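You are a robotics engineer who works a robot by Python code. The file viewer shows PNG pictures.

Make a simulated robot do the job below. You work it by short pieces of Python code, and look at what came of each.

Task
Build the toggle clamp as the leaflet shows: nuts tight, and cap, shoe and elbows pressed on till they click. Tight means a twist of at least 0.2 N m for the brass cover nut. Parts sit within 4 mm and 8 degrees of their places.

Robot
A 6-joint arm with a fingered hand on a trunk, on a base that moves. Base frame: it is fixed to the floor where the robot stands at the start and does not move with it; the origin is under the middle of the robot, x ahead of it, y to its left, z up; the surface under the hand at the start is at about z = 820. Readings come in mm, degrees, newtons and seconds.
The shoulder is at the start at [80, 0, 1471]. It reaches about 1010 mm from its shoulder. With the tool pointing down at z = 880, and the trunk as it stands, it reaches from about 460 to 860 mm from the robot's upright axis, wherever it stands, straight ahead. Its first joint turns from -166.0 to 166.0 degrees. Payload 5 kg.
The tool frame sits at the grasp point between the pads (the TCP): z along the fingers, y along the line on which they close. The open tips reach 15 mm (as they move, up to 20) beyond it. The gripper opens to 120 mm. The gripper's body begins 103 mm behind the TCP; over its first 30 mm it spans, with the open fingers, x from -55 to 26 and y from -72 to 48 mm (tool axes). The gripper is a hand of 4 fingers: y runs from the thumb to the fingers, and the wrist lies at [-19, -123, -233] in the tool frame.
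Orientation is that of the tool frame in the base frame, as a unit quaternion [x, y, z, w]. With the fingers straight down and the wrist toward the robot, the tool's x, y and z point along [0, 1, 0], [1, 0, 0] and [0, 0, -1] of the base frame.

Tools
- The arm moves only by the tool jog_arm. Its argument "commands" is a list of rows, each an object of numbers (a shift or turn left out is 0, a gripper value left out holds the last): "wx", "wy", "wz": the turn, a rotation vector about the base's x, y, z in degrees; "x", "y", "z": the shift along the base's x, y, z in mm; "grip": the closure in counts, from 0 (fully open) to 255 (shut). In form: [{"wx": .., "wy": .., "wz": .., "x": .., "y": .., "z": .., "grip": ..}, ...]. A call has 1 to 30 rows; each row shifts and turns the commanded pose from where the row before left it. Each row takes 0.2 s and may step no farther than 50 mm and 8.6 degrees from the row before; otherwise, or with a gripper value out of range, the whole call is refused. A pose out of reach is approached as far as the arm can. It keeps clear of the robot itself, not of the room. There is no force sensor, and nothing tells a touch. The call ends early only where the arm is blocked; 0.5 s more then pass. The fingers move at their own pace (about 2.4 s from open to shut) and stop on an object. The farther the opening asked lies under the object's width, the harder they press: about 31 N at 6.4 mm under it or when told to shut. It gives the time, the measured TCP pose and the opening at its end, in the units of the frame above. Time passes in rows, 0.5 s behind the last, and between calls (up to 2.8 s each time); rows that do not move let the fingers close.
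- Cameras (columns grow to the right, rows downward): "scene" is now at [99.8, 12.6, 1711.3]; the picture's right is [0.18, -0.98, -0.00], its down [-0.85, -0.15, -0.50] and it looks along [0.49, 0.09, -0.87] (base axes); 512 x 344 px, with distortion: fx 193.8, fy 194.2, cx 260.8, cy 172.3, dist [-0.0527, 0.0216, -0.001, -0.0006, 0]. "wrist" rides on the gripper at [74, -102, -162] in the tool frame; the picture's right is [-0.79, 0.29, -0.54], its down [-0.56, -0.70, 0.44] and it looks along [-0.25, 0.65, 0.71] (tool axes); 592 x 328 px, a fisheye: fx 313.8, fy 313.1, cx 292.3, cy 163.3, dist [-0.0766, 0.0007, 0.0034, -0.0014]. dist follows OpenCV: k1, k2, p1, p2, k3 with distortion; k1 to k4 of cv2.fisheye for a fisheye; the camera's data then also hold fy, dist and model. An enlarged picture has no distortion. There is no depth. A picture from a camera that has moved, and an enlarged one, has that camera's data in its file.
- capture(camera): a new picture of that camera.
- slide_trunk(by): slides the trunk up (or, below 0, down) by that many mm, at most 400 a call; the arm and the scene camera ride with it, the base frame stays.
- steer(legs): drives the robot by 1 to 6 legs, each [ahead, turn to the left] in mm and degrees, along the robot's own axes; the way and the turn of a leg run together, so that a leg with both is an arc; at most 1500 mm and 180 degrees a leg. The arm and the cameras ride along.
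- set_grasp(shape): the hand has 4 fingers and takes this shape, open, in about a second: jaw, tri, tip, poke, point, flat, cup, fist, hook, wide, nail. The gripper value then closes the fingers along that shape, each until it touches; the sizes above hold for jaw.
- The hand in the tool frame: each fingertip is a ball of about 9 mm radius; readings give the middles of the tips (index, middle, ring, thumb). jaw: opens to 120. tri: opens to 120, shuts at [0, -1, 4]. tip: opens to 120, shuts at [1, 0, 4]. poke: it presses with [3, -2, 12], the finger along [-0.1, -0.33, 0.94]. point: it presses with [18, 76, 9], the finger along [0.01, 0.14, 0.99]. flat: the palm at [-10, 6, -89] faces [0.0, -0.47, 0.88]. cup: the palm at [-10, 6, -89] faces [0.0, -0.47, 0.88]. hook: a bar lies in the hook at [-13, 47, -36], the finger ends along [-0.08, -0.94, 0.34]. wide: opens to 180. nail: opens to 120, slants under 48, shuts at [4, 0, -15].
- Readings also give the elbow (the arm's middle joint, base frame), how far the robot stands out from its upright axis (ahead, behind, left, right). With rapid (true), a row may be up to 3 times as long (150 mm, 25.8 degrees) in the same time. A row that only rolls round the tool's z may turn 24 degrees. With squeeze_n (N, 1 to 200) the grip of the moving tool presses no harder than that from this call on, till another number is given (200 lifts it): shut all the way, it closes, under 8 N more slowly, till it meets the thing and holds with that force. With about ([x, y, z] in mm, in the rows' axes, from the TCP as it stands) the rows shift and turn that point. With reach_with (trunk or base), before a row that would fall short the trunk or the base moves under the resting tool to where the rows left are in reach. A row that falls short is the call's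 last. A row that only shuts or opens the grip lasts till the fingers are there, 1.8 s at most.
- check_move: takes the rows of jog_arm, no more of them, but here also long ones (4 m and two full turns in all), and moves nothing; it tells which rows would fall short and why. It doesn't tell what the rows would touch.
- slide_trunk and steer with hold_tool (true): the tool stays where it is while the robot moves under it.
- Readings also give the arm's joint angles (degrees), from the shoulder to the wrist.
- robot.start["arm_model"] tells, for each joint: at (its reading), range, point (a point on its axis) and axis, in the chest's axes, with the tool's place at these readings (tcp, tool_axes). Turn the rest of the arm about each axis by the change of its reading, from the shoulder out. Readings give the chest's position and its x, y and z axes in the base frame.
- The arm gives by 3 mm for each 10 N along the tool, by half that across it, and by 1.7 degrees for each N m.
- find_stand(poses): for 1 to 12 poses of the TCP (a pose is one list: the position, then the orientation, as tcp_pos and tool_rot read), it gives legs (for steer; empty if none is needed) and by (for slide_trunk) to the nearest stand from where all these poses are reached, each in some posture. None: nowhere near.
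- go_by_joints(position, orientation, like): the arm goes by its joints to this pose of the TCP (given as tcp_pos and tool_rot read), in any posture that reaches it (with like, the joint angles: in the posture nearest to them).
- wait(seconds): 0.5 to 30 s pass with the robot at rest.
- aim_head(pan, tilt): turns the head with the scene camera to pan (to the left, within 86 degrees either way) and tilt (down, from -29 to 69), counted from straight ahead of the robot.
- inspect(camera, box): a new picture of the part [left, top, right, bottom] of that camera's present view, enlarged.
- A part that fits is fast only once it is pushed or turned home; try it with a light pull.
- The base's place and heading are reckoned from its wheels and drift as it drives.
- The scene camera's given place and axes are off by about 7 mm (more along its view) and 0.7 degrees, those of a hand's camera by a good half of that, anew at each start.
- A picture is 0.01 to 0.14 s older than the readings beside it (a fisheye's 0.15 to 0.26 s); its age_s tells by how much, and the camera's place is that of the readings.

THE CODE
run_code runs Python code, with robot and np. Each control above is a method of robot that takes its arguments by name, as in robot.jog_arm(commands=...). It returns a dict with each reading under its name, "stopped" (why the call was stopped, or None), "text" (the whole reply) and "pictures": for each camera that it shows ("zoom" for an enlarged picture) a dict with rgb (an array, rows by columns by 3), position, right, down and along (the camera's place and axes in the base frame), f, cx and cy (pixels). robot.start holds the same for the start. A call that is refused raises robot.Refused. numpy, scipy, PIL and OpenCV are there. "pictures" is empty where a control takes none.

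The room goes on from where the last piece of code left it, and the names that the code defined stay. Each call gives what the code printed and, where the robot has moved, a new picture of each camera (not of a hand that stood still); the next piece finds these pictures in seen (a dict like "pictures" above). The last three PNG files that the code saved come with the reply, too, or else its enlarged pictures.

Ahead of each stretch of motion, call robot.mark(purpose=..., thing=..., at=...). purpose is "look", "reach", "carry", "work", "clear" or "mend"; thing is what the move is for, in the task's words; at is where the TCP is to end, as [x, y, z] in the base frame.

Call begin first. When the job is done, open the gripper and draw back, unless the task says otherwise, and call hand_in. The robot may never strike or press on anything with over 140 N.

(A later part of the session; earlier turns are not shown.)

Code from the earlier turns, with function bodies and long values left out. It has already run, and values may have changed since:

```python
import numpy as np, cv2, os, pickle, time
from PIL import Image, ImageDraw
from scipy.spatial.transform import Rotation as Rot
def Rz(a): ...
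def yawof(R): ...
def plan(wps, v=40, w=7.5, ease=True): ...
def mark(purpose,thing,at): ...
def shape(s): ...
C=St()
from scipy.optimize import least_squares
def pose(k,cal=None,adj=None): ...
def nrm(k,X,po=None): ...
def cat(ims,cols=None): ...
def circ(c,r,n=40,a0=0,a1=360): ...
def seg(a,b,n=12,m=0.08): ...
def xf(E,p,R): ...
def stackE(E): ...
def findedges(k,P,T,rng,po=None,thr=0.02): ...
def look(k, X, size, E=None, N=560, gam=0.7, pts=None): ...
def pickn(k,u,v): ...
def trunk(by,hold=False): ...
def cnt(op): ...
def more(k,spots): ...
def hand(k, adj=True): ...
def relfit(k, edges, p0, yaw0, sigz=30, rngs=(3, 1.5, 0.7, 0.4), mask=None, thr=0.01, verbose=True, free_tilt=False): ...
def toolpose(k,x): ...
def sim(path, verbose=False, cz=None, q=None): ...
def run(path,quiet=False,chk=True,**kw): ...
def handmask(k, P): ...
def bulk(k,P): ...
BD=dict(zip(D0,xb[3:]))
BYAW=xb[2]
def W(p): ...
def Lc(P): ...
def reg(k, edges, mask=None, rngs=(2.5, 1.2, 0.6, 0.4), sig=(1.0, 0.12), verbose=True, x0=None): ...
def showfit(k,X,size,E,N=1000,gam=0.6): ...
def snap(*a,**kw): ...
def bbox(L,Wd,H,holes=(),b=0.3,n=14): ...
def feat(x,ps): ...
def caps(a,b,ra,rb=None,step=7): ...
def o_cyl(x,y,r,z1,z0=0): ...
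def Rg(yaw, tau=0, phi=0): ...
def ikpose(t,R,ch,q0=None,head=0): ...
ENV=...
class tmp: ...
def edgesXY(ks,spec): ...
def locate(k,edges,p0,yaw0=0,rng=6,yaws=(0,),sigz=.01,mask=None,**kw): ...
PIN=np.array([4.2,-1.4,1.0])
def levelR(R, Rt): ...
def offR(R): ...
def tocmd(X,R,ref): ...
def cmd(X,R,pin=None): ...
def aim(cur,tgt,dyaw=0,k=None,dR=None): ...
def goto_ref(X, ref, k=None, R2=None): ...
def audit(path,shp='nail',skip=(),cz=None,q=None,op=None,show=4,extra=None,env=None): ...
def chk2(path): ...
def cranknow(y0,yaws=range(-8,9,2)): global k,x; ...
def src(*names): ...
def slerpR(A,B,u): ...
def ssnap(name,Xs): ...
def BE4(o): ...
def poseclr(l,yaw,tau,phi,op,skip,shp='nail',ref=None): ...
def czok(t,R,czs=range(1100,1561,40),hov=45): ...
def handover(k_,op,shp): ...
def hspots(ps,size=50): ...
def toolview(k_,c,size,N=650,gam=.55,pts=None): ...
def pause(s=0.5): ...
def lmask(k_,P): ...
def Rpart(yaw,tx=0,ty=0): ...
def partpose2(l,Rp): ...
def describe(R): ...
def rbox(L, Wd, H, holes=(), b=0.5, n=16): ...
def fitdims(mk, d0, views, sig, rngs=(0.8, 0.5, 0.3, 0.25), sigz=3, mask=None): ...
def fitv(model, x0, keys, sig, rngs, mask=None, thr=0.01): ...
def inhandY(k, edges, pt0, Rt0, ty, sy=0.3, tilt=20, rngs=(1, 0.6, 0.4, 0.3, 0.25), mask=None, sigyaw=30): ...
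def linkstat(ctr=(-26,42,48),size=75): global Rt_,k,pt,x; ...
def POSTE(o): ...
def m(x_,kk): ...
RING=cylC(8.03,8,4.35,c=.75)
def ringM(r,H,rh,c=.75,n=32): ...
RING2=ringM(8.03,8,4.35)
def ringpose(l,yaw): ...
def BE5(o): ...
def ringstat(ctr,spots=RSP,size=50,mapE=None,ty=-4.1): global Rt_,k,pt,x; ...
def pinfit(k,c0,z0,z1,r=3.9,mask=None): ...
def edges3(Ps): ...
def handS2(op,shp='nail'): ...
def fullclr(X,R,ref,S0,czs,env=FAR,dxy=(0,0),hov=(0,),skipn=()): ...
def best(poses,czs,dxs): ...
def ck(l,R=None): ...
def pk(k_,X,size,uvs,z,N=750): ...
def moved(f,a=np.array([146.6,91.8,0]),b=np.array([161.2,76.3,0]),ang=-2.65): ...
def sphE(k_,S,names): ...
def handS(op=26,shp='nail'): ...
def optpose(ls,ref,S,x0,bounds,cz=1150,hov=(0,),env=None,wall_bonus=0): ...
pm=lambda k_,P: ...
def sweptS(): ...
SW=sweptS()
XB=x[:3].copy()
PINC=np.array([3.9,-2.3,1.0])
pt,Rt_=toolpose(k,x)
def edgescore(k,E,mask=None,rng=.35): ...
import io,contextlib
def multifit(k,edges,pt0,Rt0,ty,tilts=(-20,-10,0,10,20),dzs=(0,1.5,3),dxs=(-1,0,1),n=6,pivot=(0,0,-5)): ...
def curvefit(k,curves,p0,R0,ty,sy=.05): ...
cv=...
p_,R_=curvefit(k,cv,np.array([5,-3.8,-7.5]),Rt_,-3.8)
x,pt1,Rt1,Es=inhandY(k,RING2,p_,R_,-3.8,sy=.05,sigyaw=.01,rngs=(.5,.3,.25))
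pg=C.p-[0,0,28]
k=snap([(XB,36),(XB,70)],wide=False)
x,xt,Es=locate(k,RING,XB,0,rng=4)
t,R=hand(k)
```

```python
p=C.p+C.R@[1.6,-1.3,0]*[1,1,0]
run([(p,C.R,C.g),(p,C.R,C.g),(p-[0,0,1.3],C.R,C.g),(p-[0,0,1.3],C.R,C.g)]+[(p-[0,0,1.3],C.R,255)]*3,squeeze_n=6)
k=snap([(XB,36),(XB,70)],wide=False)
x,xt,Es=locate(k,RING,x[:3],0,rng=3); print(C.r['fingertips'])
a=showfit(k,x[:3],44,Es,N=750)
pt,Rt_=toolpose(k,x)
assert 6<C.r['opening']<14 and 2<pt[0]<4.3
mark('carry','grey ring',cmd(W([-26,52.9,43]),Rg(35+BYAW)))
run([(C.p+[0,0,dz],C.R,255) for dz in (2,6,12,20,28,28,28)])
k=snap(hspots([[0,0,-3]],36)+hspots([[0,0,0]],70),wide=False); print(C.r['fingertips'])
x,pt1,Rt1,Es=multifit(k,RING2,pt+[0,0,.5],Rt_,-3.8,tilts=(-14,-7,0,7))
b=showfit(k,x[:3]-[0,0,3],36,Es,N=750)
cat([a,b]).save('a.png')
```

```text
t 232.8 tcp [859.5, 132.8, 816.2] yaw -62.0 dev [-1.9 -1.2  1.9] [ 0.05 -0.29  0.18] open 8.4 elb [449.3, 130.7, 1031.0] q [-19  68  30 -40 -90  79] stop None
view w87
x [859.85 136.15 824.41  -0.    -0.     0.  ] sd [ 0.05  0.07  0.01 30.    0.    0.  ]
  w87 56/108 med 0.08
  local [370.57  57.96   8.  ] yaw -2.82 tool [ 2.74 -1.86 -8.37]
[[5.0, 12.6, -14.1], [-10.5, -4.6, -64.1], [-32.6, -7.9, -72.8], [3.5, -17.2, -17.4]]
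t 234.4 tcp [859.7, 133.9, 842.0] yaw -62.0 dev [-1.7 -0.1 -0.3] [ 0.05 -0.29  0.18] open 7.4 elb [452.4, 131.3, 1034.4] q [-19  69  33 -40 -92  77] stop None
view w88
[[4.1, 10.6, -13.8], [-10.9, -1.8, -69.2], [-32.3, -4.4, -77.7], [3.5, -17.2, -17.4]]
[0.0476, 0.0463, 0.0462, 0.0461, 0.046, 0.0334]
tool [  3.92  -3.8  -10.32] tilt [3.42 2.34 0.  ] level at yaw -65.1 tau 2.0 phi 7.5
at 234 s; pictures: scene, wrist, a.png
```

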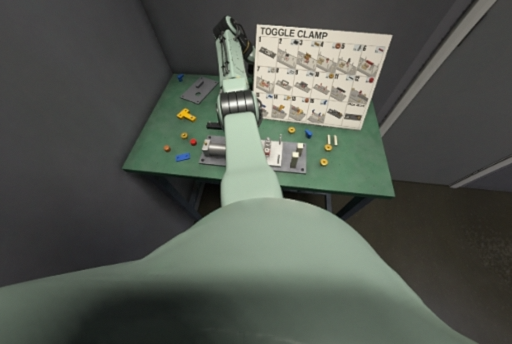

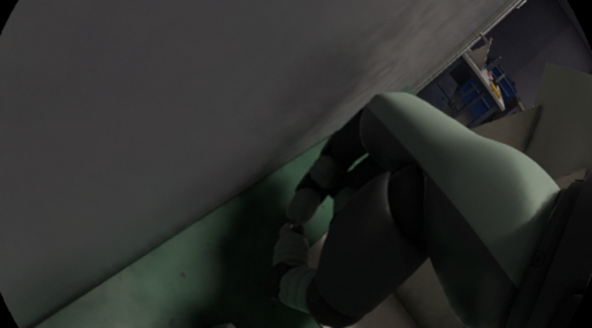

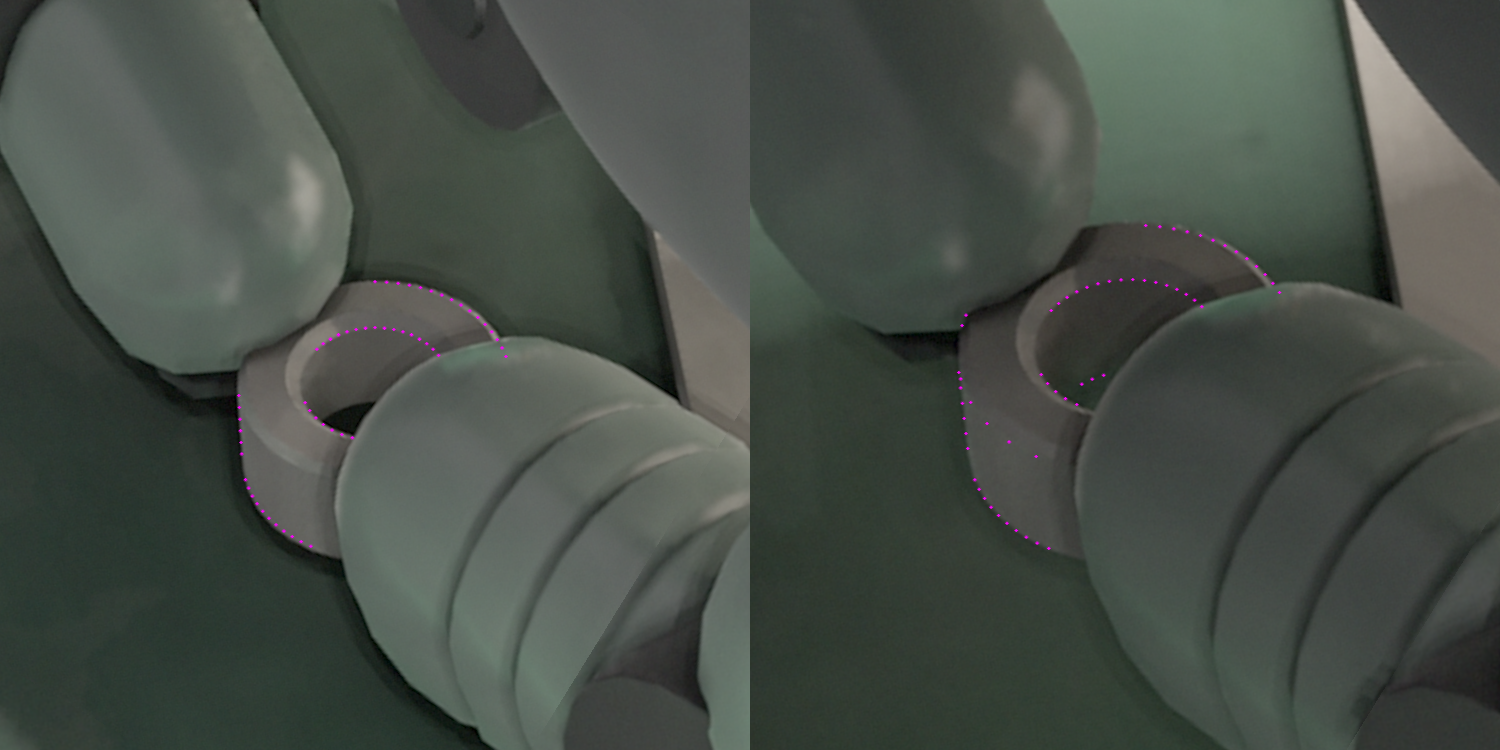

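```python
TY=-3.2
x,pt,Rt_,Es=inhandY(k,RING2,pt1,Rt1,TY,sy=.05,sigyaw=.01,rngs=(.5,.3,.25))
Rl=levelR(C.R,Rt_); print(describe(Rl)); Rl=Rg(yawof(Rl),1.5,5)
ex=np.array([[*(pt+Rt_@[0,0,-4]),8.5]])
SPn=np.array([-26,52.9])
for yw in (-35,-25,25,35,45,55):
    pe,Re=ringpose([*SPn,52.5],yw); print(yw); audit([(pe,Re,255)],'nail',op=21,show=4,skip=('link',),cz=1340,q=np.array([-20,0,110,0,-70,0.]))
p_out=cmd(W([318,170,72]),C.R)
path1=plan([(cmd(W([366,75,52]),C.R),C.R,255),(p_out,C.R,255)],v=22); q=audit(path1,'nail',op=8,extra=ex,show=4)
DZ=195
ph,Rh=ringpose([*SPn,62],38)
with tmp(p_out+[0,0,DZ],C.R,255):
    pA,RA1=ringpose([180,165,185],-25); pB,RB_=ringpose([10,75,112],30)
    path2=plan([(pA,RA1,255),(pB,RB_,255),(ph+[0,0,16],Rh,255),(ph,Rh,255)],v=30,w=6.5)
    audit(path2,'nail',op=8,extra=ex,cz=1147+DZ,q=q,show=6); print(np.round(sim(path2,cz=1147+DZ,q=q)[::2,:6]))
```

```text
tool [ 3.49 -3.2  -9.38] local [370.94  60.81  35.04] yaw -2.57 tilt [3.02 2.16 0.  ]
yaw -65.1 tau 2.0 phi 7.0
-35
margins [131.5  59.5  18.2 127.   17.  120.3] err 0.02 max step 
rows 1 [(-1.4, 'thumb', 'rail1', 0), (2.7, 'index', 'rail2', 0), (3.1, 'mid', 'crank', 0), (3.1, 'thumb', 'pin', 0)]
-25
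margins [134.8  56.9  15.8 133.4  23.4 129.6] err 0.00 max step 
rows 1 [(-1.4, 'thumb', 'rail1', 0), (0.5, 'ring', 'crank', 0), (2.7, 'index', 'rail2', 0), (3.1, 'thumb', 'pin', 0)]
25
margins [159.4  56.2  15.1 147.4  31.9 153.1] err 0.00 max step 
rows 1 [(-1.4, 'thumb', 'rail1', 0), (2.7, 'index', 'rail2', 0), (3.1, 'thumb', 'pin', 0), (6.7, 'ring', 'crank', 0)]
35
margins [163.1  58.6  17.3 139.2  27.6 142.3] err 0.00 max step 
rows 1 [(-1.4, 'thumb', 'rail1', 0), (2.7, 'index', 'rail2', 0), (3.1, 'thumb', 'pin', 0), (8.1, 'ring', 'crank', 0)]
45
margins [162.2  61.4  20.1 132.4  22.5 132.8] err 0.00 max step 
rows 1 [(-1.4, 'thumb', 'rail1', 0), (2.7, 'index', 'rail2', 0), (3.1, 'thumb', 'pin', 0), (7.7, 'thumb', 'slider', 0)]
55
margins [160.5  64.5  23.4 126.9  17.1 124.5] err 0.00 max step 
rows 1 [(-1.3, 'thumb', 'rail1', 0), (2.7, 'index', 'rail2', 0), (3.1, 'thumb', 'pin', 0), (7.6, 'thumb', 'slider', 0)]
margins [135.   53.5  28.8 122.1  10.4  93.4] err 0.02 max step [1.5 0.6 2.3 0.4 2.4 1. ]
rows 9 [(14.9, 'index', 'wall', 0), (20.3, 'palm', 'board', 1), (24.9, 'thumb', 'frame', 0), (31.1, 'part', 'table', 0)]
margins [133.6  59.9  15.  121.6   8.2  98.5] err 0.02 max step [ 3.7  7.5 13.6  6.6  1.8  8.2]
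rows 19 [(-0.7, 'part', 'pin', 18), (7.5, 'part', 'link', 18), (8.9, 'thumb', 'rail1', 18), (11.0, 'part', 'rail2', 18), (13.0, 'ring', 'crank', 18), (16.5, 'part', 'slider', 18)]
[[ -29.   64.   50.  -42. -106.   73.]
 [ -30.   50.   74.  -41. -106.   58.]
 [ -30.   39.   90.  -37. -104.   47.]
 [ -30.   30.  103.  -31. -101.   37.]
 [ -27.   22.  114.  -22.  -98.   25.]
 [ -22.   14.  123.  -11.  -96.   13.]
 [ -16.    8.  128.    2.  -94.    0.]
 [  -8.    2.  131.   15.  -94.  -14.]
 [  -1.   -4.  132.   25.  -93.  -28.]
 [   0.   -6.  130.   27.  -90.  -32.]]
at 234 s; pictures: none, as the robot has not moved
```

```python
run(path1); trunk(DZ)
ph,Rh=ringpose([*SPn,62.5],26)
pA,RA1=ringpose([180,165,185],-30); pB,RB_=ringpose([10,75,112],20)
path2=plan([(pA,RA1,255),(pB,RB_,255),(ph+[0,0,16],Rh,255),(ph,Rh,255)],v=30,w=6.5)
audit(path2,'nail',op=8,extra=ex,show=4)
run(path2+[path2[-1]]*3)
RSP2=[(W([-26,53,50]),45),(W([-52,100,50]),70),(W([28,100,45]),70),(W([-26,122,60]),50),(W([0,80,20]),110),(W([-40,80,20]),110)]
def BE6(o): return BE5(o)+[circ([-26,BD['yo'],BD['zo']],BD['rot'],16)]
ringstat([*SPn,52],RSP2,mapE=BE6,ty=TY)
```

```text
t 236.6 tcp [799.0, 242.9, 889.5] yaw -61.9 dev [-2.   0.7  0.7] [-0.01 -0.54  0.33] open 7.4 elb [419.4, 191.5, 1024.8] q [ -29   68   43  -42 -105   78] stop None
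t 239.5 tcp [798.6, 242.7, 1083.2] yaw -62.0 dev [-2.4  0.5 -0.6] [ 0.05 -0.29  0.18] open 7.4 elb [422.5, 192.9, 1223.0] q [ -29   68   43  -42 -105   78] stop None
chest [0.4, 0.6, 1340.2] 191.9000000000001
margins [133.   57.1  12.3 121.5   7.7  98.7] err 0.02 max step [ 3.8  7.8 14.   6.6  2.1  8.1]
rows 18 [(-0.2, 'part', 'pin', 17), (8.0, 'part', 'link', 17), (9.3, 'thumb', 'rail1', 17), (11.4, 'part', 'rail2', 17)]
t 243.9 tcp [468.9, 108.8, 871.0] yaw 28.8 dev [-2.3 -2.1  1.8] [-0.1   0.32 -0.01] open 7.4 elb [54.5, 0.7, 934.0] q [ -4  -9 133  18 -86 -20] stop None
view w89
  tool [ 3.54 -3.2  -7.29] local [-26.29  52.27  62.  ] yaw 88.00 tilt [ 1.47 -4.59  0.  ]
x [ 0.81  0.66 -0.09  0.01  0.    0.03] sd [0.18 0.24 0.29 0.07 0.06 0.05]
  w89 113/304 med 0.04
  tool [ 3.54 -3.2  -7.29] local [-25.45  52.99  61.91] yaw 88.03 tilt [ 1.5  -4.59  0.  ]
bottom [[-24.8   53.2   53.93]] map-cmd [-1.73 -0.23  2.04] [[4.1, 10.6, -13.8], [-10.9, -1.8, -69.2], [-32.3, -4.4, -77.7], [3.9, -18.0, -15.4]]
at 244 s; pictures: scene, wrist, a.png
```

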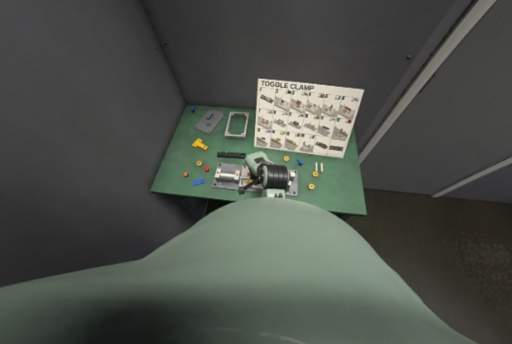

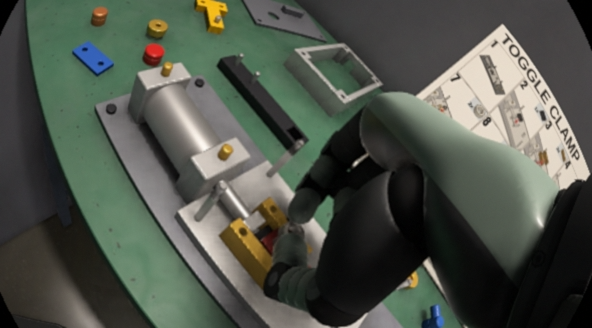

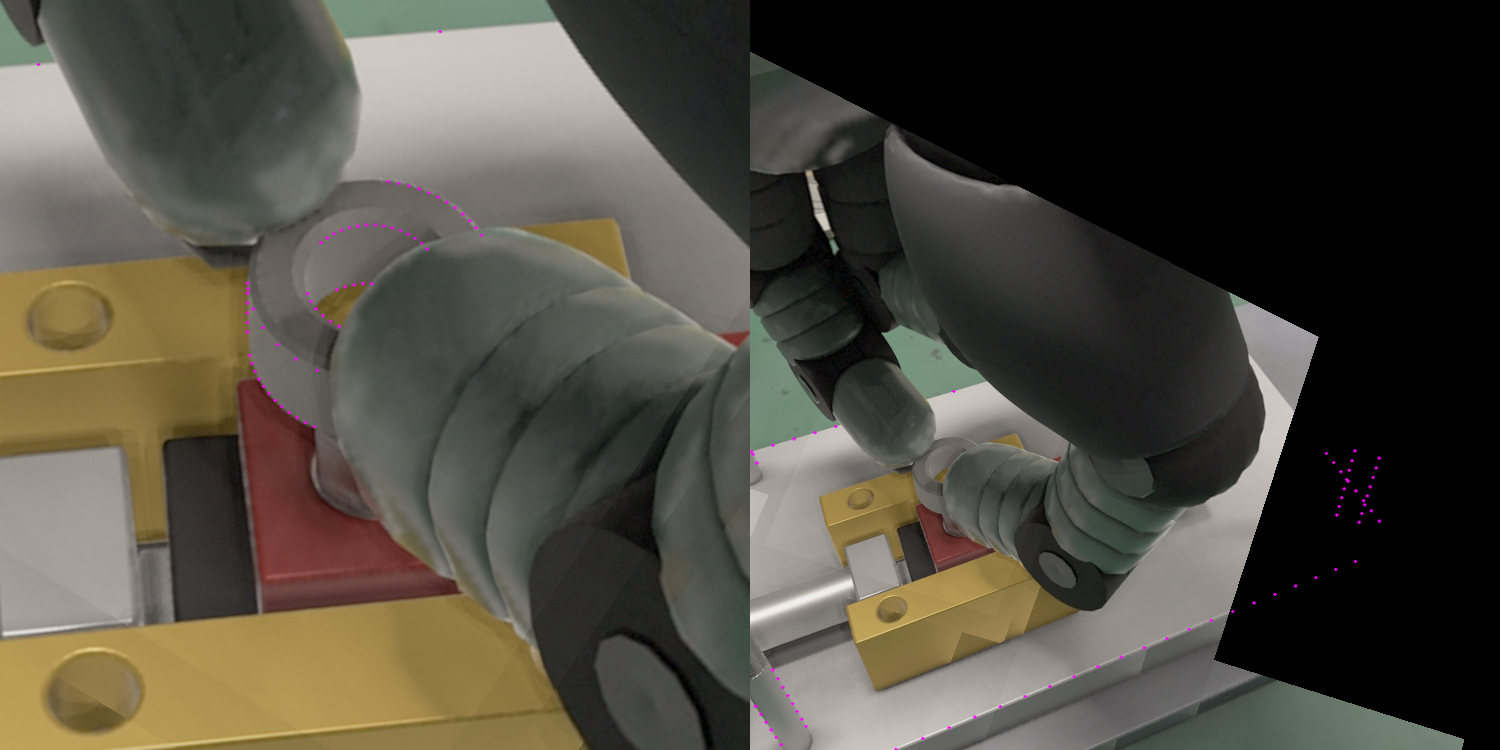

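```python
f=feat(x,[[0,0,-8]])[0]
Q=levelR(C.R,Rt_)@C.R.T; Q=slerpR(np.eye(3),Q,.75)
p,R=aim(f,[*SPn,f[2]-1],dR=Q); print(describe(R))
pa=[(C.p+(p-C.p)*.5,slerpR(C.R,R,.5),255),(p,R,255),(p,R,255)]+[(p-[0,0,dz],R,255) for dz in (1.5,3,4.5,6,7.4,7.4,7.4,7.4)]
run(pa)
ringstat([*SPn,49],RSP2,mapE=BE6,ty=TY)
```

```text
yaw 26.0 tau 2.1 phi 1.2
t 246.2 tcp [467.1, 108.7, 863.4] yaw 29.2 dev [-2.6 -1.7  2.9] [0.36 0.4  0.38] open 7.4 elb [68.4, 0.4, 932.5] q [ -4  -7 131  17 -90 -19] stop None
view w90
  tool [ 3.48 -3.2  -6.44] local [-26.95  52.28  53.27] yaw 88.14 tilt [ 0.37 -7.96  0.  ]
x [ 1.02  0.42 -0.75 -0.02 -0.06 -0.01] sd [0.19 0.23 0.28 0.06 0.07 0.04]
  w90 115/304 med 0.03
  tool [ 3.47 -3.2  -6.44] local [-25.75  52.56  52.64] yaw 88.13 tilt [ 0.5  -7.99  0.  ]
bottom [[-24.64  52.63  44.72]] map-cmd [-0.97 -0.25  2.  ] [[4.1, 10.6, -13.8], [-10.9, -1.8, -69.2], [-32.3, -4.4, -77.7], [3.0, -16.9, -16.0]]
at 246 s; pictures: scene, wrist, a.png
```

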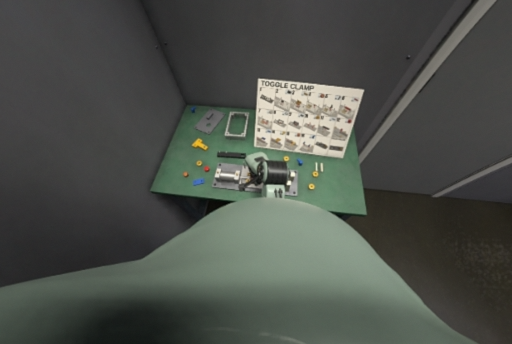

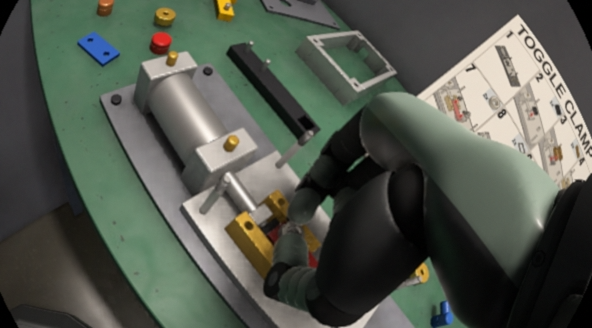

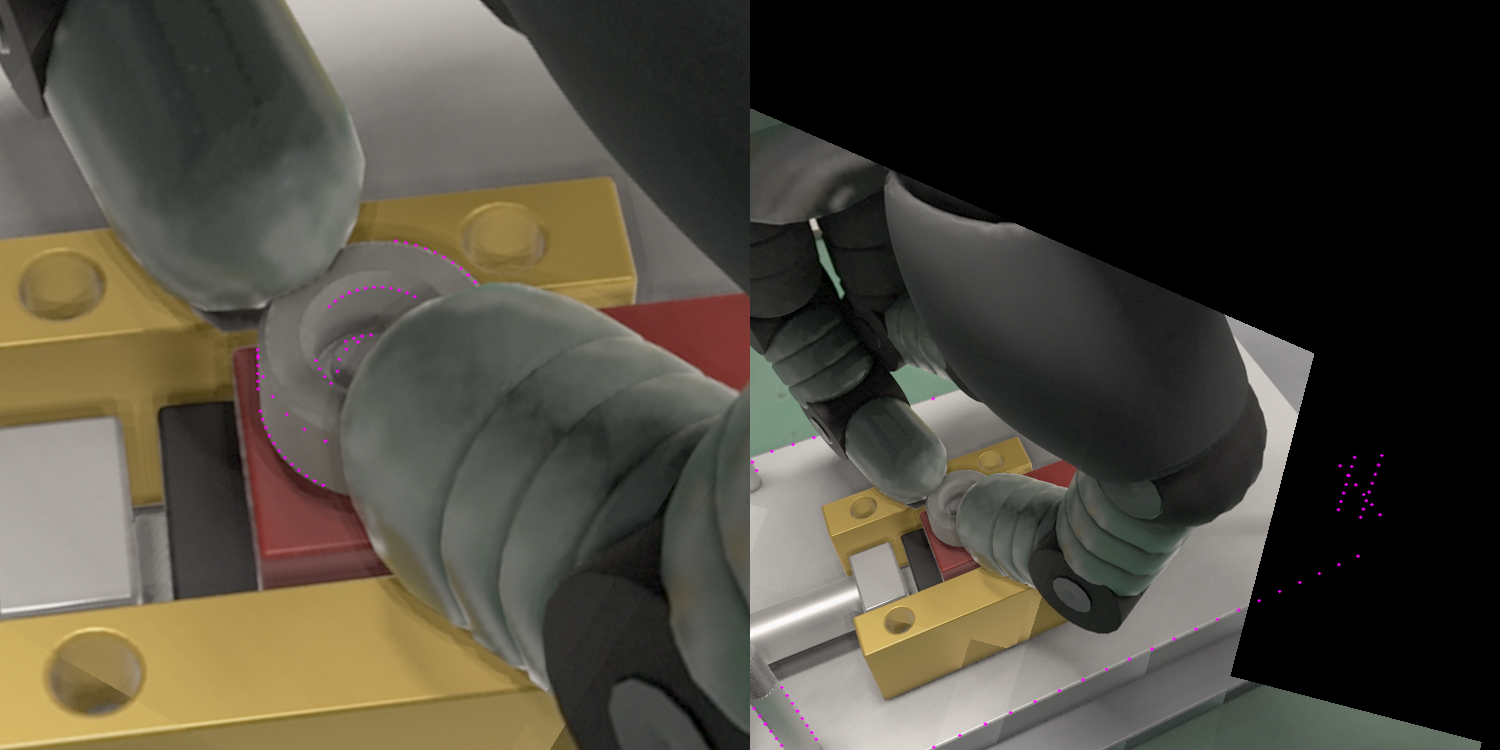

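```python
mark('clear','grey ring',C.p+[0,0,45])
run([(C.p,C.R,cnt(22))]*4)
k=snap(RSP2,wide=False); E=reg(k,BE6,verbose=False)
x,xt,Es=relfit(k,RING,W([*SPn,49.5]),0,sigz=1,rngs=(.8,.5,.3),mask=handmask); print(Lc(x[:3]),C.r['fingertips'])
Image.fromarray(showfit(k,W([*SPn,46]),50,Es,N=800)).save('a.png')
```

```text
t 248.0 tcp [467.0, 108.7, 863.4] yaw 29.2 dev [-2.7 -1.7  2.9] [0.36 0.4  0.38] open 21.4 elb [68.4, 0.4, 932.5] q [ -4  -7 131  17 -90 -19] stop None
view w91
x [463.38 111.9  867.     0.    -0.    -0.  ] sd [ 0.41  0.04  0.54 30.    0.    0.  ]
  w91 76/108 med 0.03
[-26.61  53.2   50.59] [[3.7, 19.9, -13.7], [-11.0, -5.1, -56.1], [-33.3, -7.7, -66.2], [3.2, -20.5, -16.7]]
at 248 s; pictures: scene, wrist, a.png
```

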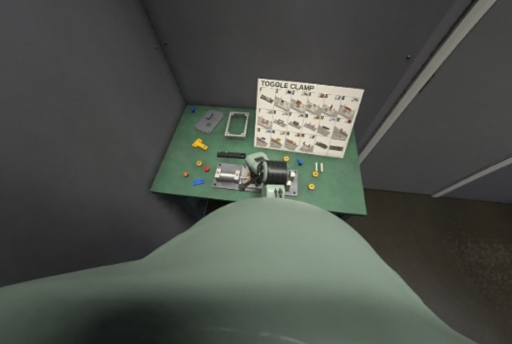

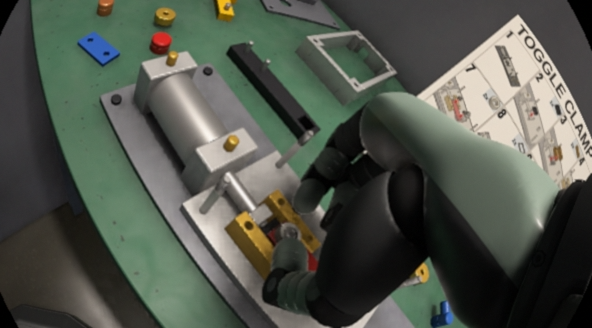

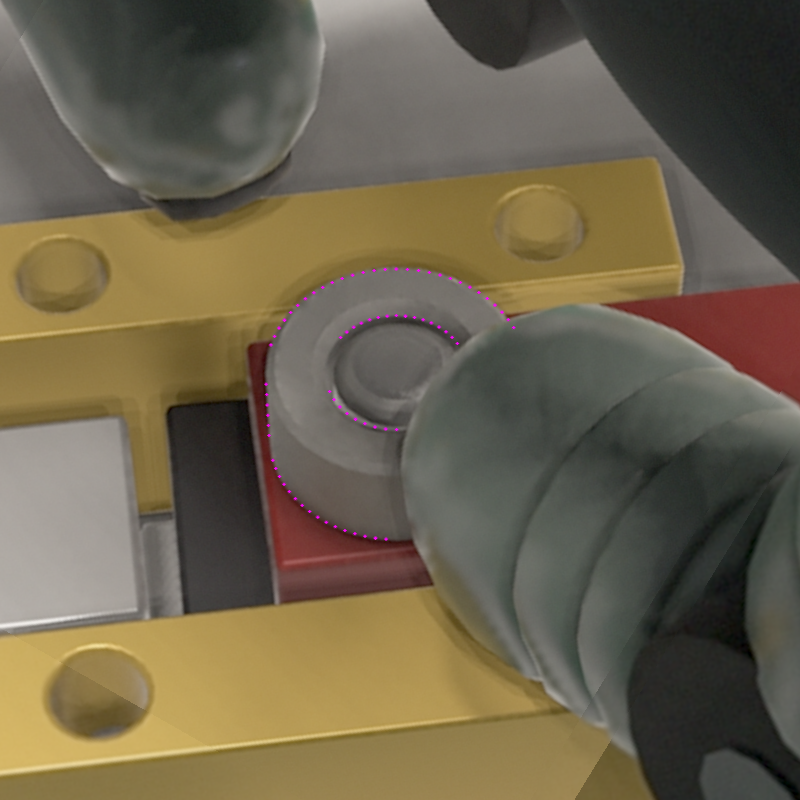

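```python
ENV['ringB']=o_cyl(-26,52.9,8,50)
more(k,[(W([275,180,15]),200),(W([345,180,15]),110),(W([205,180,15]),110),(W([100,170,5]),120),(W([100,230,15]),60),(W([110,120,10]),60)])
ks=ssnap('s91',[W([275,180,15]),W([270,350,5]),W([100,170,5]),W([0,330,5]),W([-26,180,50])])
ims=[look(k_,W([275,181,15]),230,None,N=750) for k_ in ('w91','w76','w49','s77b')]
cat(ims,2).save('a.png')
```

```text
at 248 s; pictures: a.png
```

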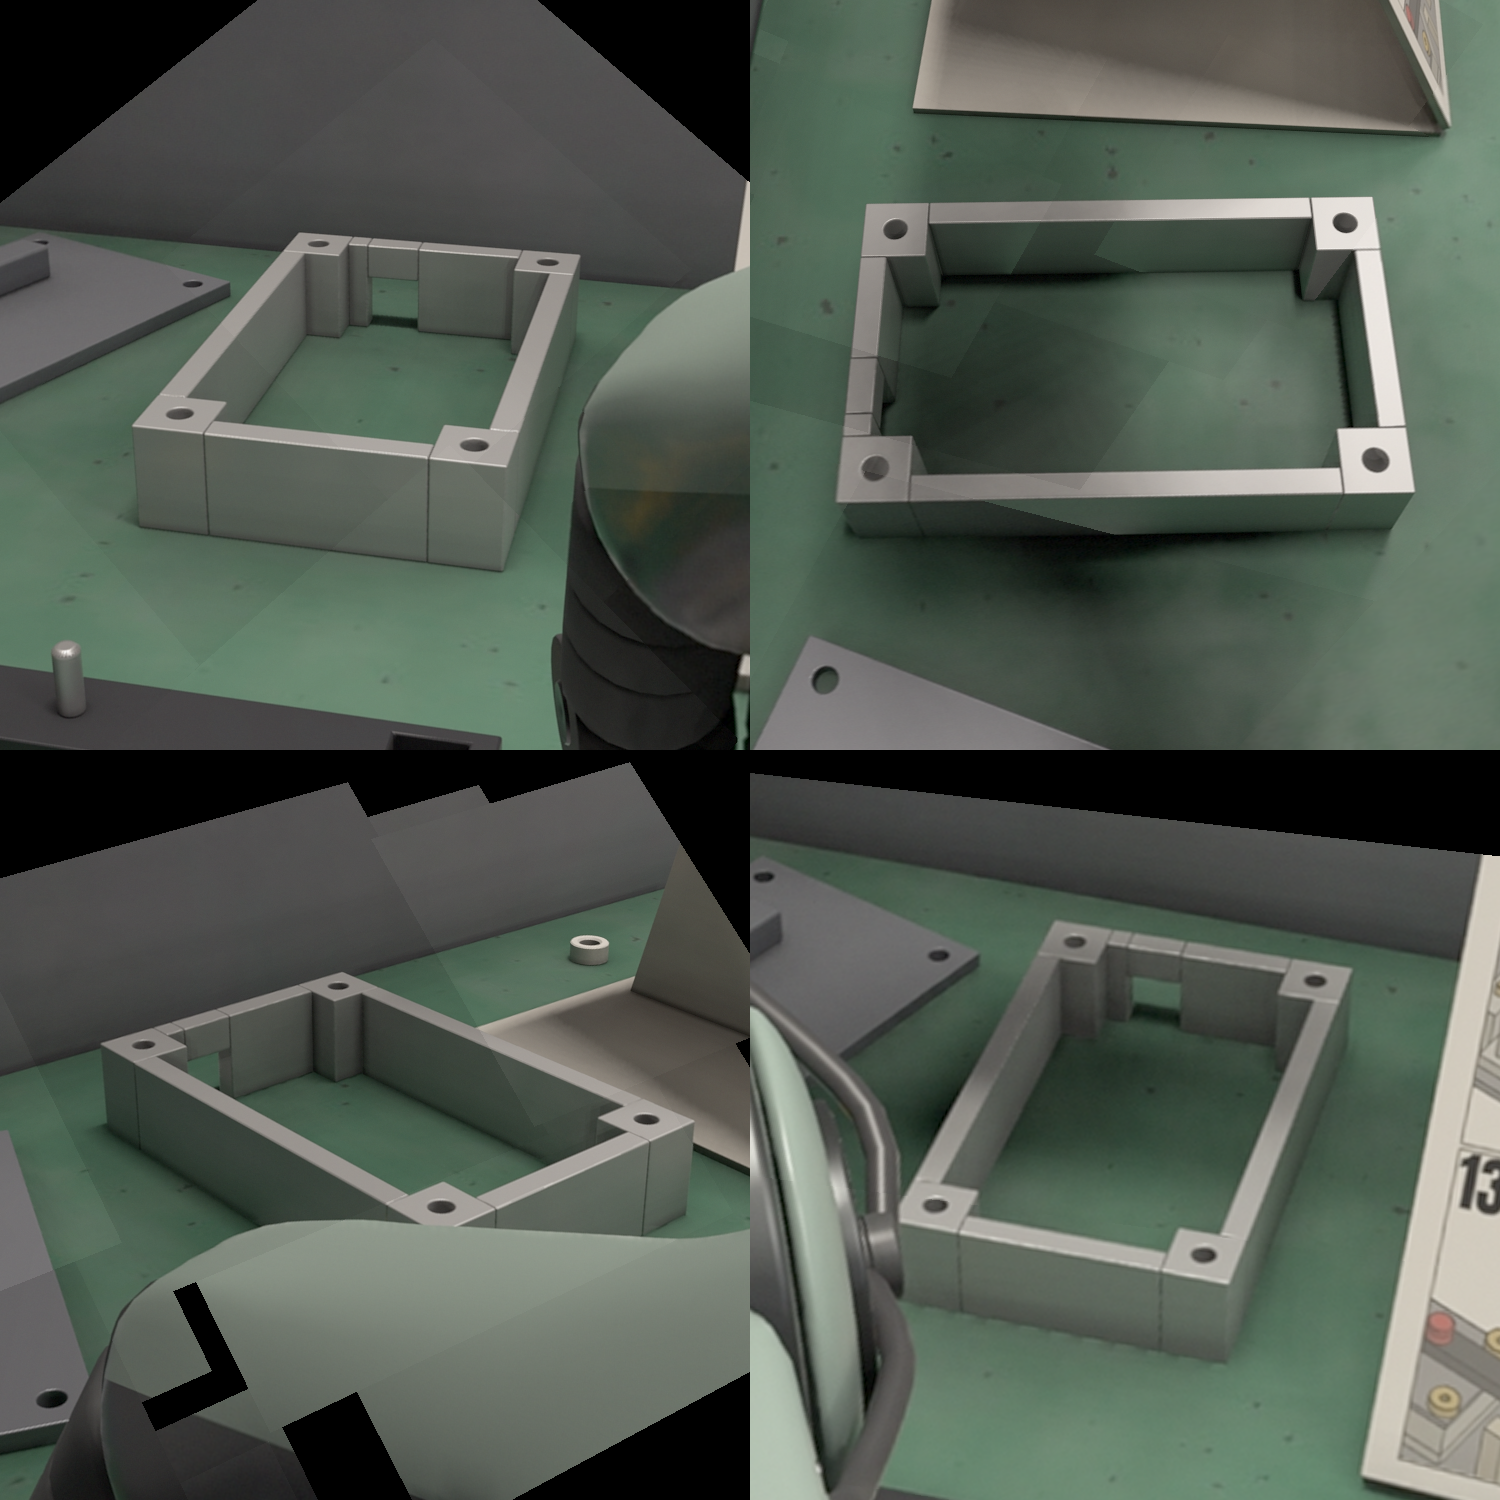

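```python
o_=edgesXY(None,{'FL':{'w91':(318,244),'w76':(125,468),'w49':(144,295),'s77b':(325,192)},'FR':{'w91':(547,262),'w76':(145,229),'w49':(338,236),'s77b':(565,231)},
 'NL':{'w91':(180,413),'w76':(626,460),'w49':(440,457),'s77b':(185,455)},'NR':{'w91':(474,444),'w76':(595,223),'w49':(646,369),'s77b':(453,504)}})
Hh=np.array(list(o_.values())); c=Hh.mean(0); d=(Hh[0]+Hh[1]-Hh[2]-Hh[3])/2; fy=np.degrees(np.arctan2(d[1],d[0])); print(Lc(c),fy-BYAW,np.linalg.norm(d))
FH=[(70,40),(70,-40),(-70,40),(-70,-40)]
def frameM(L=160,Wd=100,H=30,dh=7.2,tw=7,cb=20):
    base=bbox(L,Wd,H,[(a,b,dh) for a,b in FH],n=18)
    def f(o):
        E=base(o)
        for s in (-1,1):
            E.append(seg([-L/2+cb,s*(Wd/2-tw),-.1],[L/2-cb,s*(Wd/2-tw),-.1],16)); E.append(seg([s*(L/2-tw),-Wd/2+cb,-.1],[s*(L/2-tw),Wd/2-cb,-.1],10))
            for s2 in (-1,1):
                E.append(seg([s*(L/2-cb),s2*(Wd/2-tw),-.1],[s*(L/2-cb),s2*(Wd/2-cb),-.1],4,.2)); E.append(seg([s*(L/2-tw),s2*(Wd/2-cb),-.1],[s*(L/2-cb),s2*(Wd/2-cb),-.1],4,.2))
        return E
    return f
views={k_:np.r_[c,fy] for k_ in ('w91','w76','w49','w77')}
views={k_:np.r_[c,fy] for k_ in ('w91','w76','w49')}
m,x0,sg,ks_=fitdims(frameM,[160,100,30,7.2,7,20],views,[2,2,2,1,1,1])
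xx=fitv(m,x0,ks_,sg,(2,1.2,.7,.4),mask=lambda k_,P:bulk(k_,P) if k_!='w76' else np.ones(len(P),bool)); print(xx[:6])
for i,k_ in enumerate(ks_): print(k_,Lc(xx[6+4*i:9+4*i]),xx[9+4*i]-BYAW)
cat([look(k_,W([275,181,15]),230,m(xx,k_),N=750) for k_ in ks_[:2]]).save('a.png')
```

```text
FL [825.65 296.3  846.01] [344.27 219.6   29.6 ] [0.57 0.95 0.83 0.2 ]
FR [831.91 216.57 846.16] [346.61 139.65  29.74] [0.56 1.2  0.94 0.4 ]
NL [685.84 285.61 846.47] [204.1  215.78  30.06] [0.45 0.86 1.03 0.11]
NR [692.04 205.89 846.62] [206.38 135.86  30.21] [0.45 0.88 1.   0.25]
[275.34 177.72  29.9 ] 1.5544621459359496 140.2501419525757
x [159.98  99.98  30.91   7.03   7.99  19.93 758.69 251.3  846.85   4.37 759.19 250.51 847.43   4.46 758.11 251.81 845.92   4.52] sd [0.09 0.06 0.08 0.05 0.04 0.05 0.24 0.08 0.11 0.02 0.03 0.09 0.15 0.03 0.22 0.16 0.12 0.04]
  w91 365/372 med 0.07; w76 371/372 med 0.07; w49 331/372 med 0.09
[159.98  99.98  30.91   7.03   7.99  19.93]
w91 [275.19 177.94  30.44] 1.5529595178066984
w76 [275.64 177.13  31.02] 1.6514894223285497
w49 [274.63 178.48  29.51] 1.704799893587734
at 248 s; pictures: a.png
```

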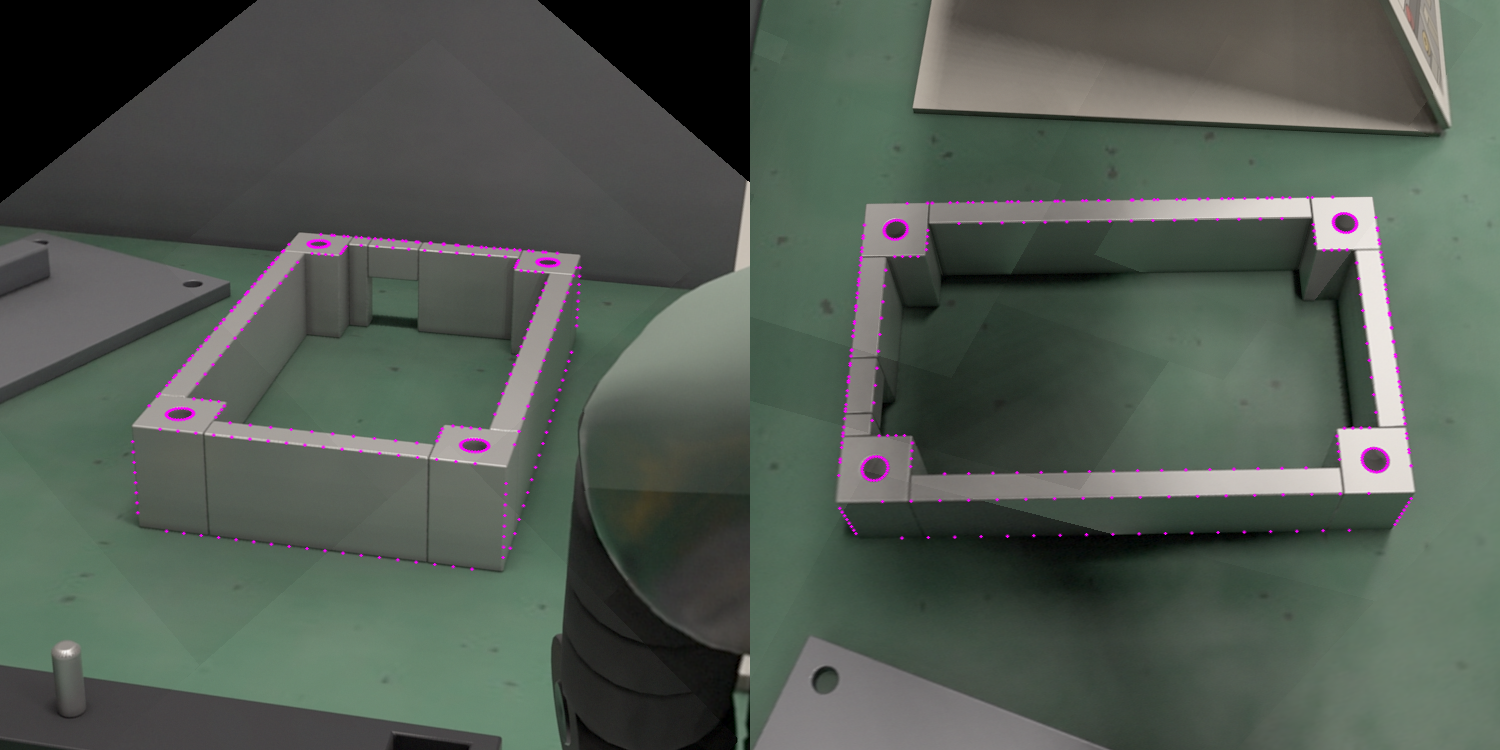

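```python
FM=frameM(160,100,31,7.03,8,20); xf_=np.r_[W([275.2,177.8,31]),BYAW+1.63,0,0]
_handS3=handS
def handS(op=26,shp='nail'):
    if shp!='jaw': return _handS3(op,shp)
    S=_handS3(op,'tip'); h=op/2+9.5
    for n,x_,z,m_ in (('index',8,9.6,(12,32,-92)),('mid',-14,10.6,(-10,32,-92)),('ring',-36,5.6,(-34,28,-92))):
        S[n]=np.vstack([caps((x_,h,z),(x_,h+6,z-17),9.5,10),caps((x_,h+6,z-17),(x_,40+op*.3,z-48),10,11),caps((x_,40+op*.3,z-48),m_,11,13)])
    return S
JREF=np.array([-4,0,9.0]); SJ=handS2(120,'jaw')
ALL={n:f for n,f in ENV.items() if n not in ('table','foot')}
NOF={n:f for n,f in ENV.items() if n not in ('table','frame')}
cz=C.r['chest position'][2]
for tau in (0,5,10):
    print(tau,fullclr(W([275.2,177.8,16]),Rg(BYAW+1.63-90,tau),JREF,SJ,(cz,),env=NOF,hov=(0,50)))
    print('   ',fullclr(W([-12,30,36]),Rg(BYAW,tau),JREF,SJ,(cz,),env=NOF,hov=(0,70)))
for l,yw in (([60,130,140],-20),([90,170,140],-40),([120,200,130],-50),([140,220,120],-60)):
    print(l,yw,fullclr(W(l),Rg(BYAW+yw),PIN,SW,(cz,),env=ALL))
```

```text
0 (-99, None, [(27.7, 'mid', 'foot'), (29.0, 'thumb', 'cover'), (34.6, 'ring', 'board')], None)
    (14.7, 1340.2, [(14.7, 'mid', 'plate'), (24.8, 'thumb', 'rail1'), (35.6, 'ring', 'sFR')], array([-13.,  -7., 132.,  -6., -88.,   9.]))
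5 (-99, None, [(26.9, 'ring', 'foot'), (29.3, 'thumb', 'cover'), (32.6, 'ring', 'board')], None)
    (14.2, 1340.2, [(14.2, 'mid', 'plate'), (24.8, 'thumb', 'rail1'), (35.2, 'ring', 'crank')], array([ -9.,  -8., 132.,   0., -87.,   8.]))
10 (-99, None, [(25.9, 'ring', 'foot'), (29.7, 'thumb', 'cover'), (31.0, 'ring', 'board')], None)
    (13.8, 1340.2, [(13.8, 'mid', 'plate'), (24.8, 'thumb', 'rail1'), (30.2, 'ring', 'sFR')], array([ -5.,  -9., 132.,   6., -86.,   8.]))
[60, 130, 140] -20 (55.0, 1340.2, [(55.0, 'sweep', 'sFL'), (61.2, 'sweep', 'board'), (65.3, 'thumb', 'port1')], array([ -31.,   16.,  123.,  -28., -110.,   31.]))
[90, 170, 140] -40 (-99, None, [(52.2, 'sweep', 'board'), (70.3, 'sweep', 'sFL'), (80.6, 'thumb', 'cyl')], None)
[120, 200, 130] -50 (-99, None, [(42.5, 'sweep', 'board'), (83.3, 'sweep', 'frame'), (93.6, 'sweep', 'sFL')], None)
[140, 220, 120] -60 (-99, None, [(41.1, 'sweep', 'board'), (71.5, 'sweep', 'frame'), (90.2, 'thumb', 'T')], None)
at 248 s; pictures: none, as the robot has not moved
```

```python
for tau in (0,10,20):
    R=Rg(BYAW+1.63-90,tau); t=W([275.2,177.8,16])-R@JREF-offR(R)
    for cz in (1200,1250,1300,1340,1400):
        o=[ikpose(t+[0,0,dz],R,np.array([0,0,cz])) for dz in (0,60)]; print(tau,cz,[(np.round(q).astype(int).tolist(),round(e,1)) for q,e in o])
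```

```text
0 1200 [([-30, 77, 7, -33, -100, 114], np.float64(14.2)), ([-30, 76, 19, -35, -109, 108], np.float64(7.1))]
0 1250 [([-30, 76, 2, -32, -94, 118], np.float64(20.9)), ([-30, 77, 9, -33, -101, 113], np.float64(13.1))]
0 1300 [([-30, 63, 23, -32, -100, 114], np.float64(30.6)), ([-30, 77, 2, -32, -95, 117], np.float64(19.1))]
0 1340 [([-30, 61, 20, -31, -97, 116], np.float64(41.8)), ([-30, 63, 26, -33, -101, 112], np.float64(20.6))]
0 1400 [([-30, 57, 20, -31, -93, 118], np.float64(58.6)), ([-30, 61, 20, -31, -97, 116], np.float64(41.8))]
10 1200 [([-31, 62, 39, -39, -107, 110], np.float64(0.0)), ([-31, 64, 44, -41, -113, 105], np.float64(0.0))]
10 1250 [([-31, 62, 31, -38, -100, 115], np.float64(0.0)), ([-31, 62, 40, -39, -108, 109], np.float64(0.0))]
10 1300 [([-31, 70, 4, -37, -86, 126], np.float64(2.9)), ([-31, 61, 33, -38, -102, 114], np.float64(0.0))]
10 1340 [([-31, 60, 20, -36, -90, 123], np.float64(14.8)), ([-31, 64, 21, -37, -94, 120], np.float64(0.0))]
10 1400 [([-31, 56, 20, -35, -86, 125], np.float64(33.3)), ([-31, 60, 20, -36, -90, 123], np.float64(14.8))]
20 1200 [([-32, 53, 55, -43, -106, 112], np.float64(0.0)), ([-32, 56, 59, -45, -111, 106], np.float64(0.0))]
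20 1250 [([-32, 51, 50, -42, -101, 116], np.float64(0.0)), ([-32, 53, 56, -44, -107, 111], np.float64(0.0))]
20 1300 [([-32, 51, 42, -41, -95, 122], np.float64(0.0)), ([-32, 52, 51, -42, -102, 115], np.float64(0.0))]
20 1340 [([-32, 53, 31, -41, -88, 128], np.float64(0.0)), ([-32, 51, 45, -42, -97, 120], np.float64(0.0))]
20 1400 [([-32, 52, 25, -41, -81, 133], np.float64(11.1)), ([-32, 53, 31, -41, -88, 128], np.float64(0.0))]
at 248 s; pictures: none, as the robot has not moved
```

```python
cz=C.r['chest position'][2]; TF=20
RF=Rg(BYAW+1.63-90,TF); RFp=Rg(BYAW,TF)
JREF=np.array([-4,0,9.0])
for n,p_ in (('index',(8,0,9.6)),('mid',(-14,0,10.6)),('ring',(-36,0,5.6)),('thumb',(0.7,0,8))): print(n,(RF@(np.array(p_)-JREF))[2])
print(fullclr(W([275.2,177.8,18]),RF,JREF,SJ,(cz,),env=NOF,hov=(0,50)))
print(fullclr(W([-12,30,38]),RFp,JREF,SJ,(cz,),env=NOF,hov=(0,70)))
Rs=Rg(BYAW-18,8); ps=cmd(W([65,135,140]),Rs); print(fullclr(W([65,135,140]),Rs,PIN,SW,(cz,),env=ALL))
path1=plan([(C.p+[0,0,40],C.R,C.g),(C.p+[15,15,65],slerpR(C.R,Rs,.25),C.g),(ps,Rs,C.g)],v=36); q=audit(path1,'nail',op=22,show=3); print(chk2(path1))
hov=tocmd(W([275.2,177.8,62]),RF,JREF)
with tmp(ps,Rs,0):
    Rm=slerpR(Rs,RF,.6)
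    path2=plan([(tocmd(W([190,190,130]),Rm,JREF),Rm,0),(hov+[-6,5,30],RF,0),(hov,RF,0)],v=34); audit(path2,'jaw',op=120,q=q,show=5); print(np.round(sim(path2,q=q)[::2,:6]))
```

```text
index 3.540426147436479
mid -4.92370962651414
ring -7.749689675749308
thumb 2.5471872944165512
(24.4, 1340.2, [(24.4, 'ring', 'foot'), (28.0, 'ring', 'board'), (30.5, 'thumb', 'cover')], array([-32.,  53.,  32., -41., -89., 127.]))
(12.5, 1340.2, [(12.5, 'ring', 'plate'), (20.4, 'ring', 'sFR'), (24.8, 'thumb', 'rail1')], array([  3.,  -9., 131.,  19., -84.,   6.]))
(49.6, 1340.2, [(49.6, 'sweep', 'sFL'), (59.5, 'sweep', 'board'), (67.9, 'thumb', 'port1')], array([ -27.,   13.,  126.,  -20., -105.,   34.]))
margins [136.7  60.3  10.4 144.4  10.1 137.7] err 0.01 max step [3.7 2.9 2.9 5.6 4.9 7.9]
rows 10 [(11.0, 'thumb', 'ringB', 0), (13.1, 'thumb', 'pin', 0), (16.4, 'ring', 'crank', 0)]
every row is in reach
margins [128.7  72.9  23.5 121.2  10.5  50.9] err 0.01 max step [ 1.8  5.2 12.1  4.4  2.7  9.5]
rows 13 [(16.0, 'ring', 'board', 12), (21.5, 'ring', 'frame', 12), (44.8, 'ring', 'table', 12), (51.9, 'ring', 'foot', 12), (58.6, 'thumb', 'cover', 12)]
[[ -28.   15.  123.  -22. -105.   38.]
 [ -32.   20.  114.  -30. -104.   52.]
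 [ -34.   27.  102.  -37. -104.   67.]
 [ -35.   34.   87.  -41. -104.   83.]
 [ -34.   41.   71.  -43. -103.   99.]
 [ -33.   51.   49.  -42. -100.  118.]
 [ -32.   51.   43.  -41.  -95.  121.]]
at 248 s; pictures: scene, wrist
```

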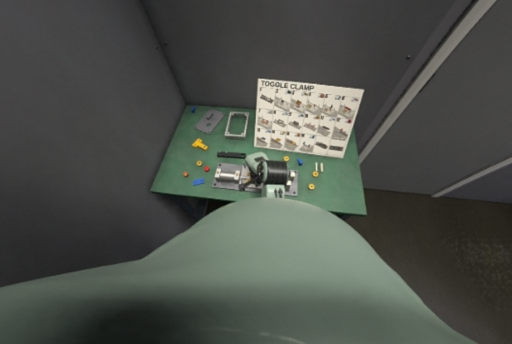

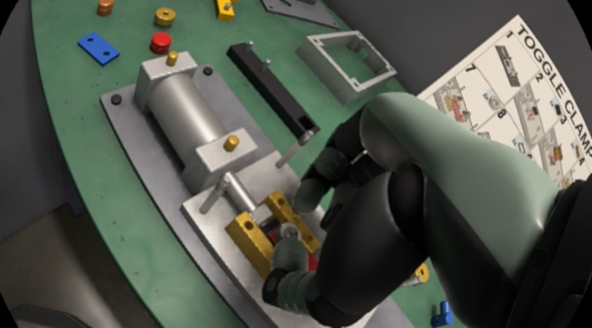

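```python
mark('reach','housing frame',tocmd(W([275.2,177.8,20]),RF,JREF))
run(path1)
shape('jaw')
hov=tocmd(W([275.2,179,60]),RF,JREF)
path2=plan([(tocmd(W([190,197,125]),Rm,JREF),Rm,0),(hov+[-6,8,25],RF,0),(hov,RF,0)],v=32); audit(path2,'jaw',op=120,show=3)
run(path2+[path2[-1]]*3)
FSP=lambda c,yaw:[(c+Rz(yaw)@[a,b,0],70) for a,b in FH]+[(c,140)]
k=snap(FSP(xf_[:3],xf_[3]),wide=True); print(C.r['fingertips'],C.r['opening'])
x,xt,Es=relfit(k,FM,xf_[:3],xf_[3],sigz=1,rngs=(3,2,1,.5),mask=bulk); print(Lc(x[:3]),x[3]-BYAW,xt)
t,R=hand(k); print(Lc(t+R@JREF))
Image.fromarray(look(k,x[:3]+[0,0,10],240,Es,N=1100,pts=[t+R@(np.array(f)+[.7,0,5.6]) for f in C.r['fingertips']])).save('a.png')
```

```text
t 250.3 tcp [551.6, 193.2, 956.8] yaw -14.9 dev [-1.5 -1.2  0.5] [0.27 0.11 0.29] open 21.4 elb [193.0, 59.4, 954.3] q [ -27   13  126  -19 -105   34] stop None
jaw 110.6 [[8.2, 66.3, 3.7], [-13.6, 64.7, 5.1], [-36.2, 64.1, 0.3], [0.8, -67.7, 2.1]]
margins [128.1  72.7  23.5 121.3  10.5  50.5] err 0.01 max step [ 2.   5.7 12.9  4.4  2.5 10. ]
rows 13 [(17.5, 'ring', 'board', 12), (19.2, 'ring', 'frame', 12), (42.8, 'ring', 'table', 12)]
t 254.9 tcp [759.2, 252.5, 886.7] yaw -85.1 dev [-4.3 -0.2  0.6] [-0.04 -0.06  0.44] open 118.2 elb [362.8, 178.7, 1106.1] q [-33  50  45 -42 -96 120] stop None
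view w92
[[7.8, 68.5, 4.2], [-14.4, 68.3, 3.7], [-35.5, 69.0, 1.0], [-0.1, -70.3, 1.6]] 118.2
x [758.93 251.92 847.22   4.44   0.     0.  ] sd [0.06 0.06 0.15 0.04 0.   0.  ]
  w92 219/372 med 0.08
[275.45 178.55  30.8 ] 1.6311908693507142 [-13.35  -0.17  36.72]
[274.71 178.38  60.05]
at 255 s; pictures: scene, wrist, a.png
```

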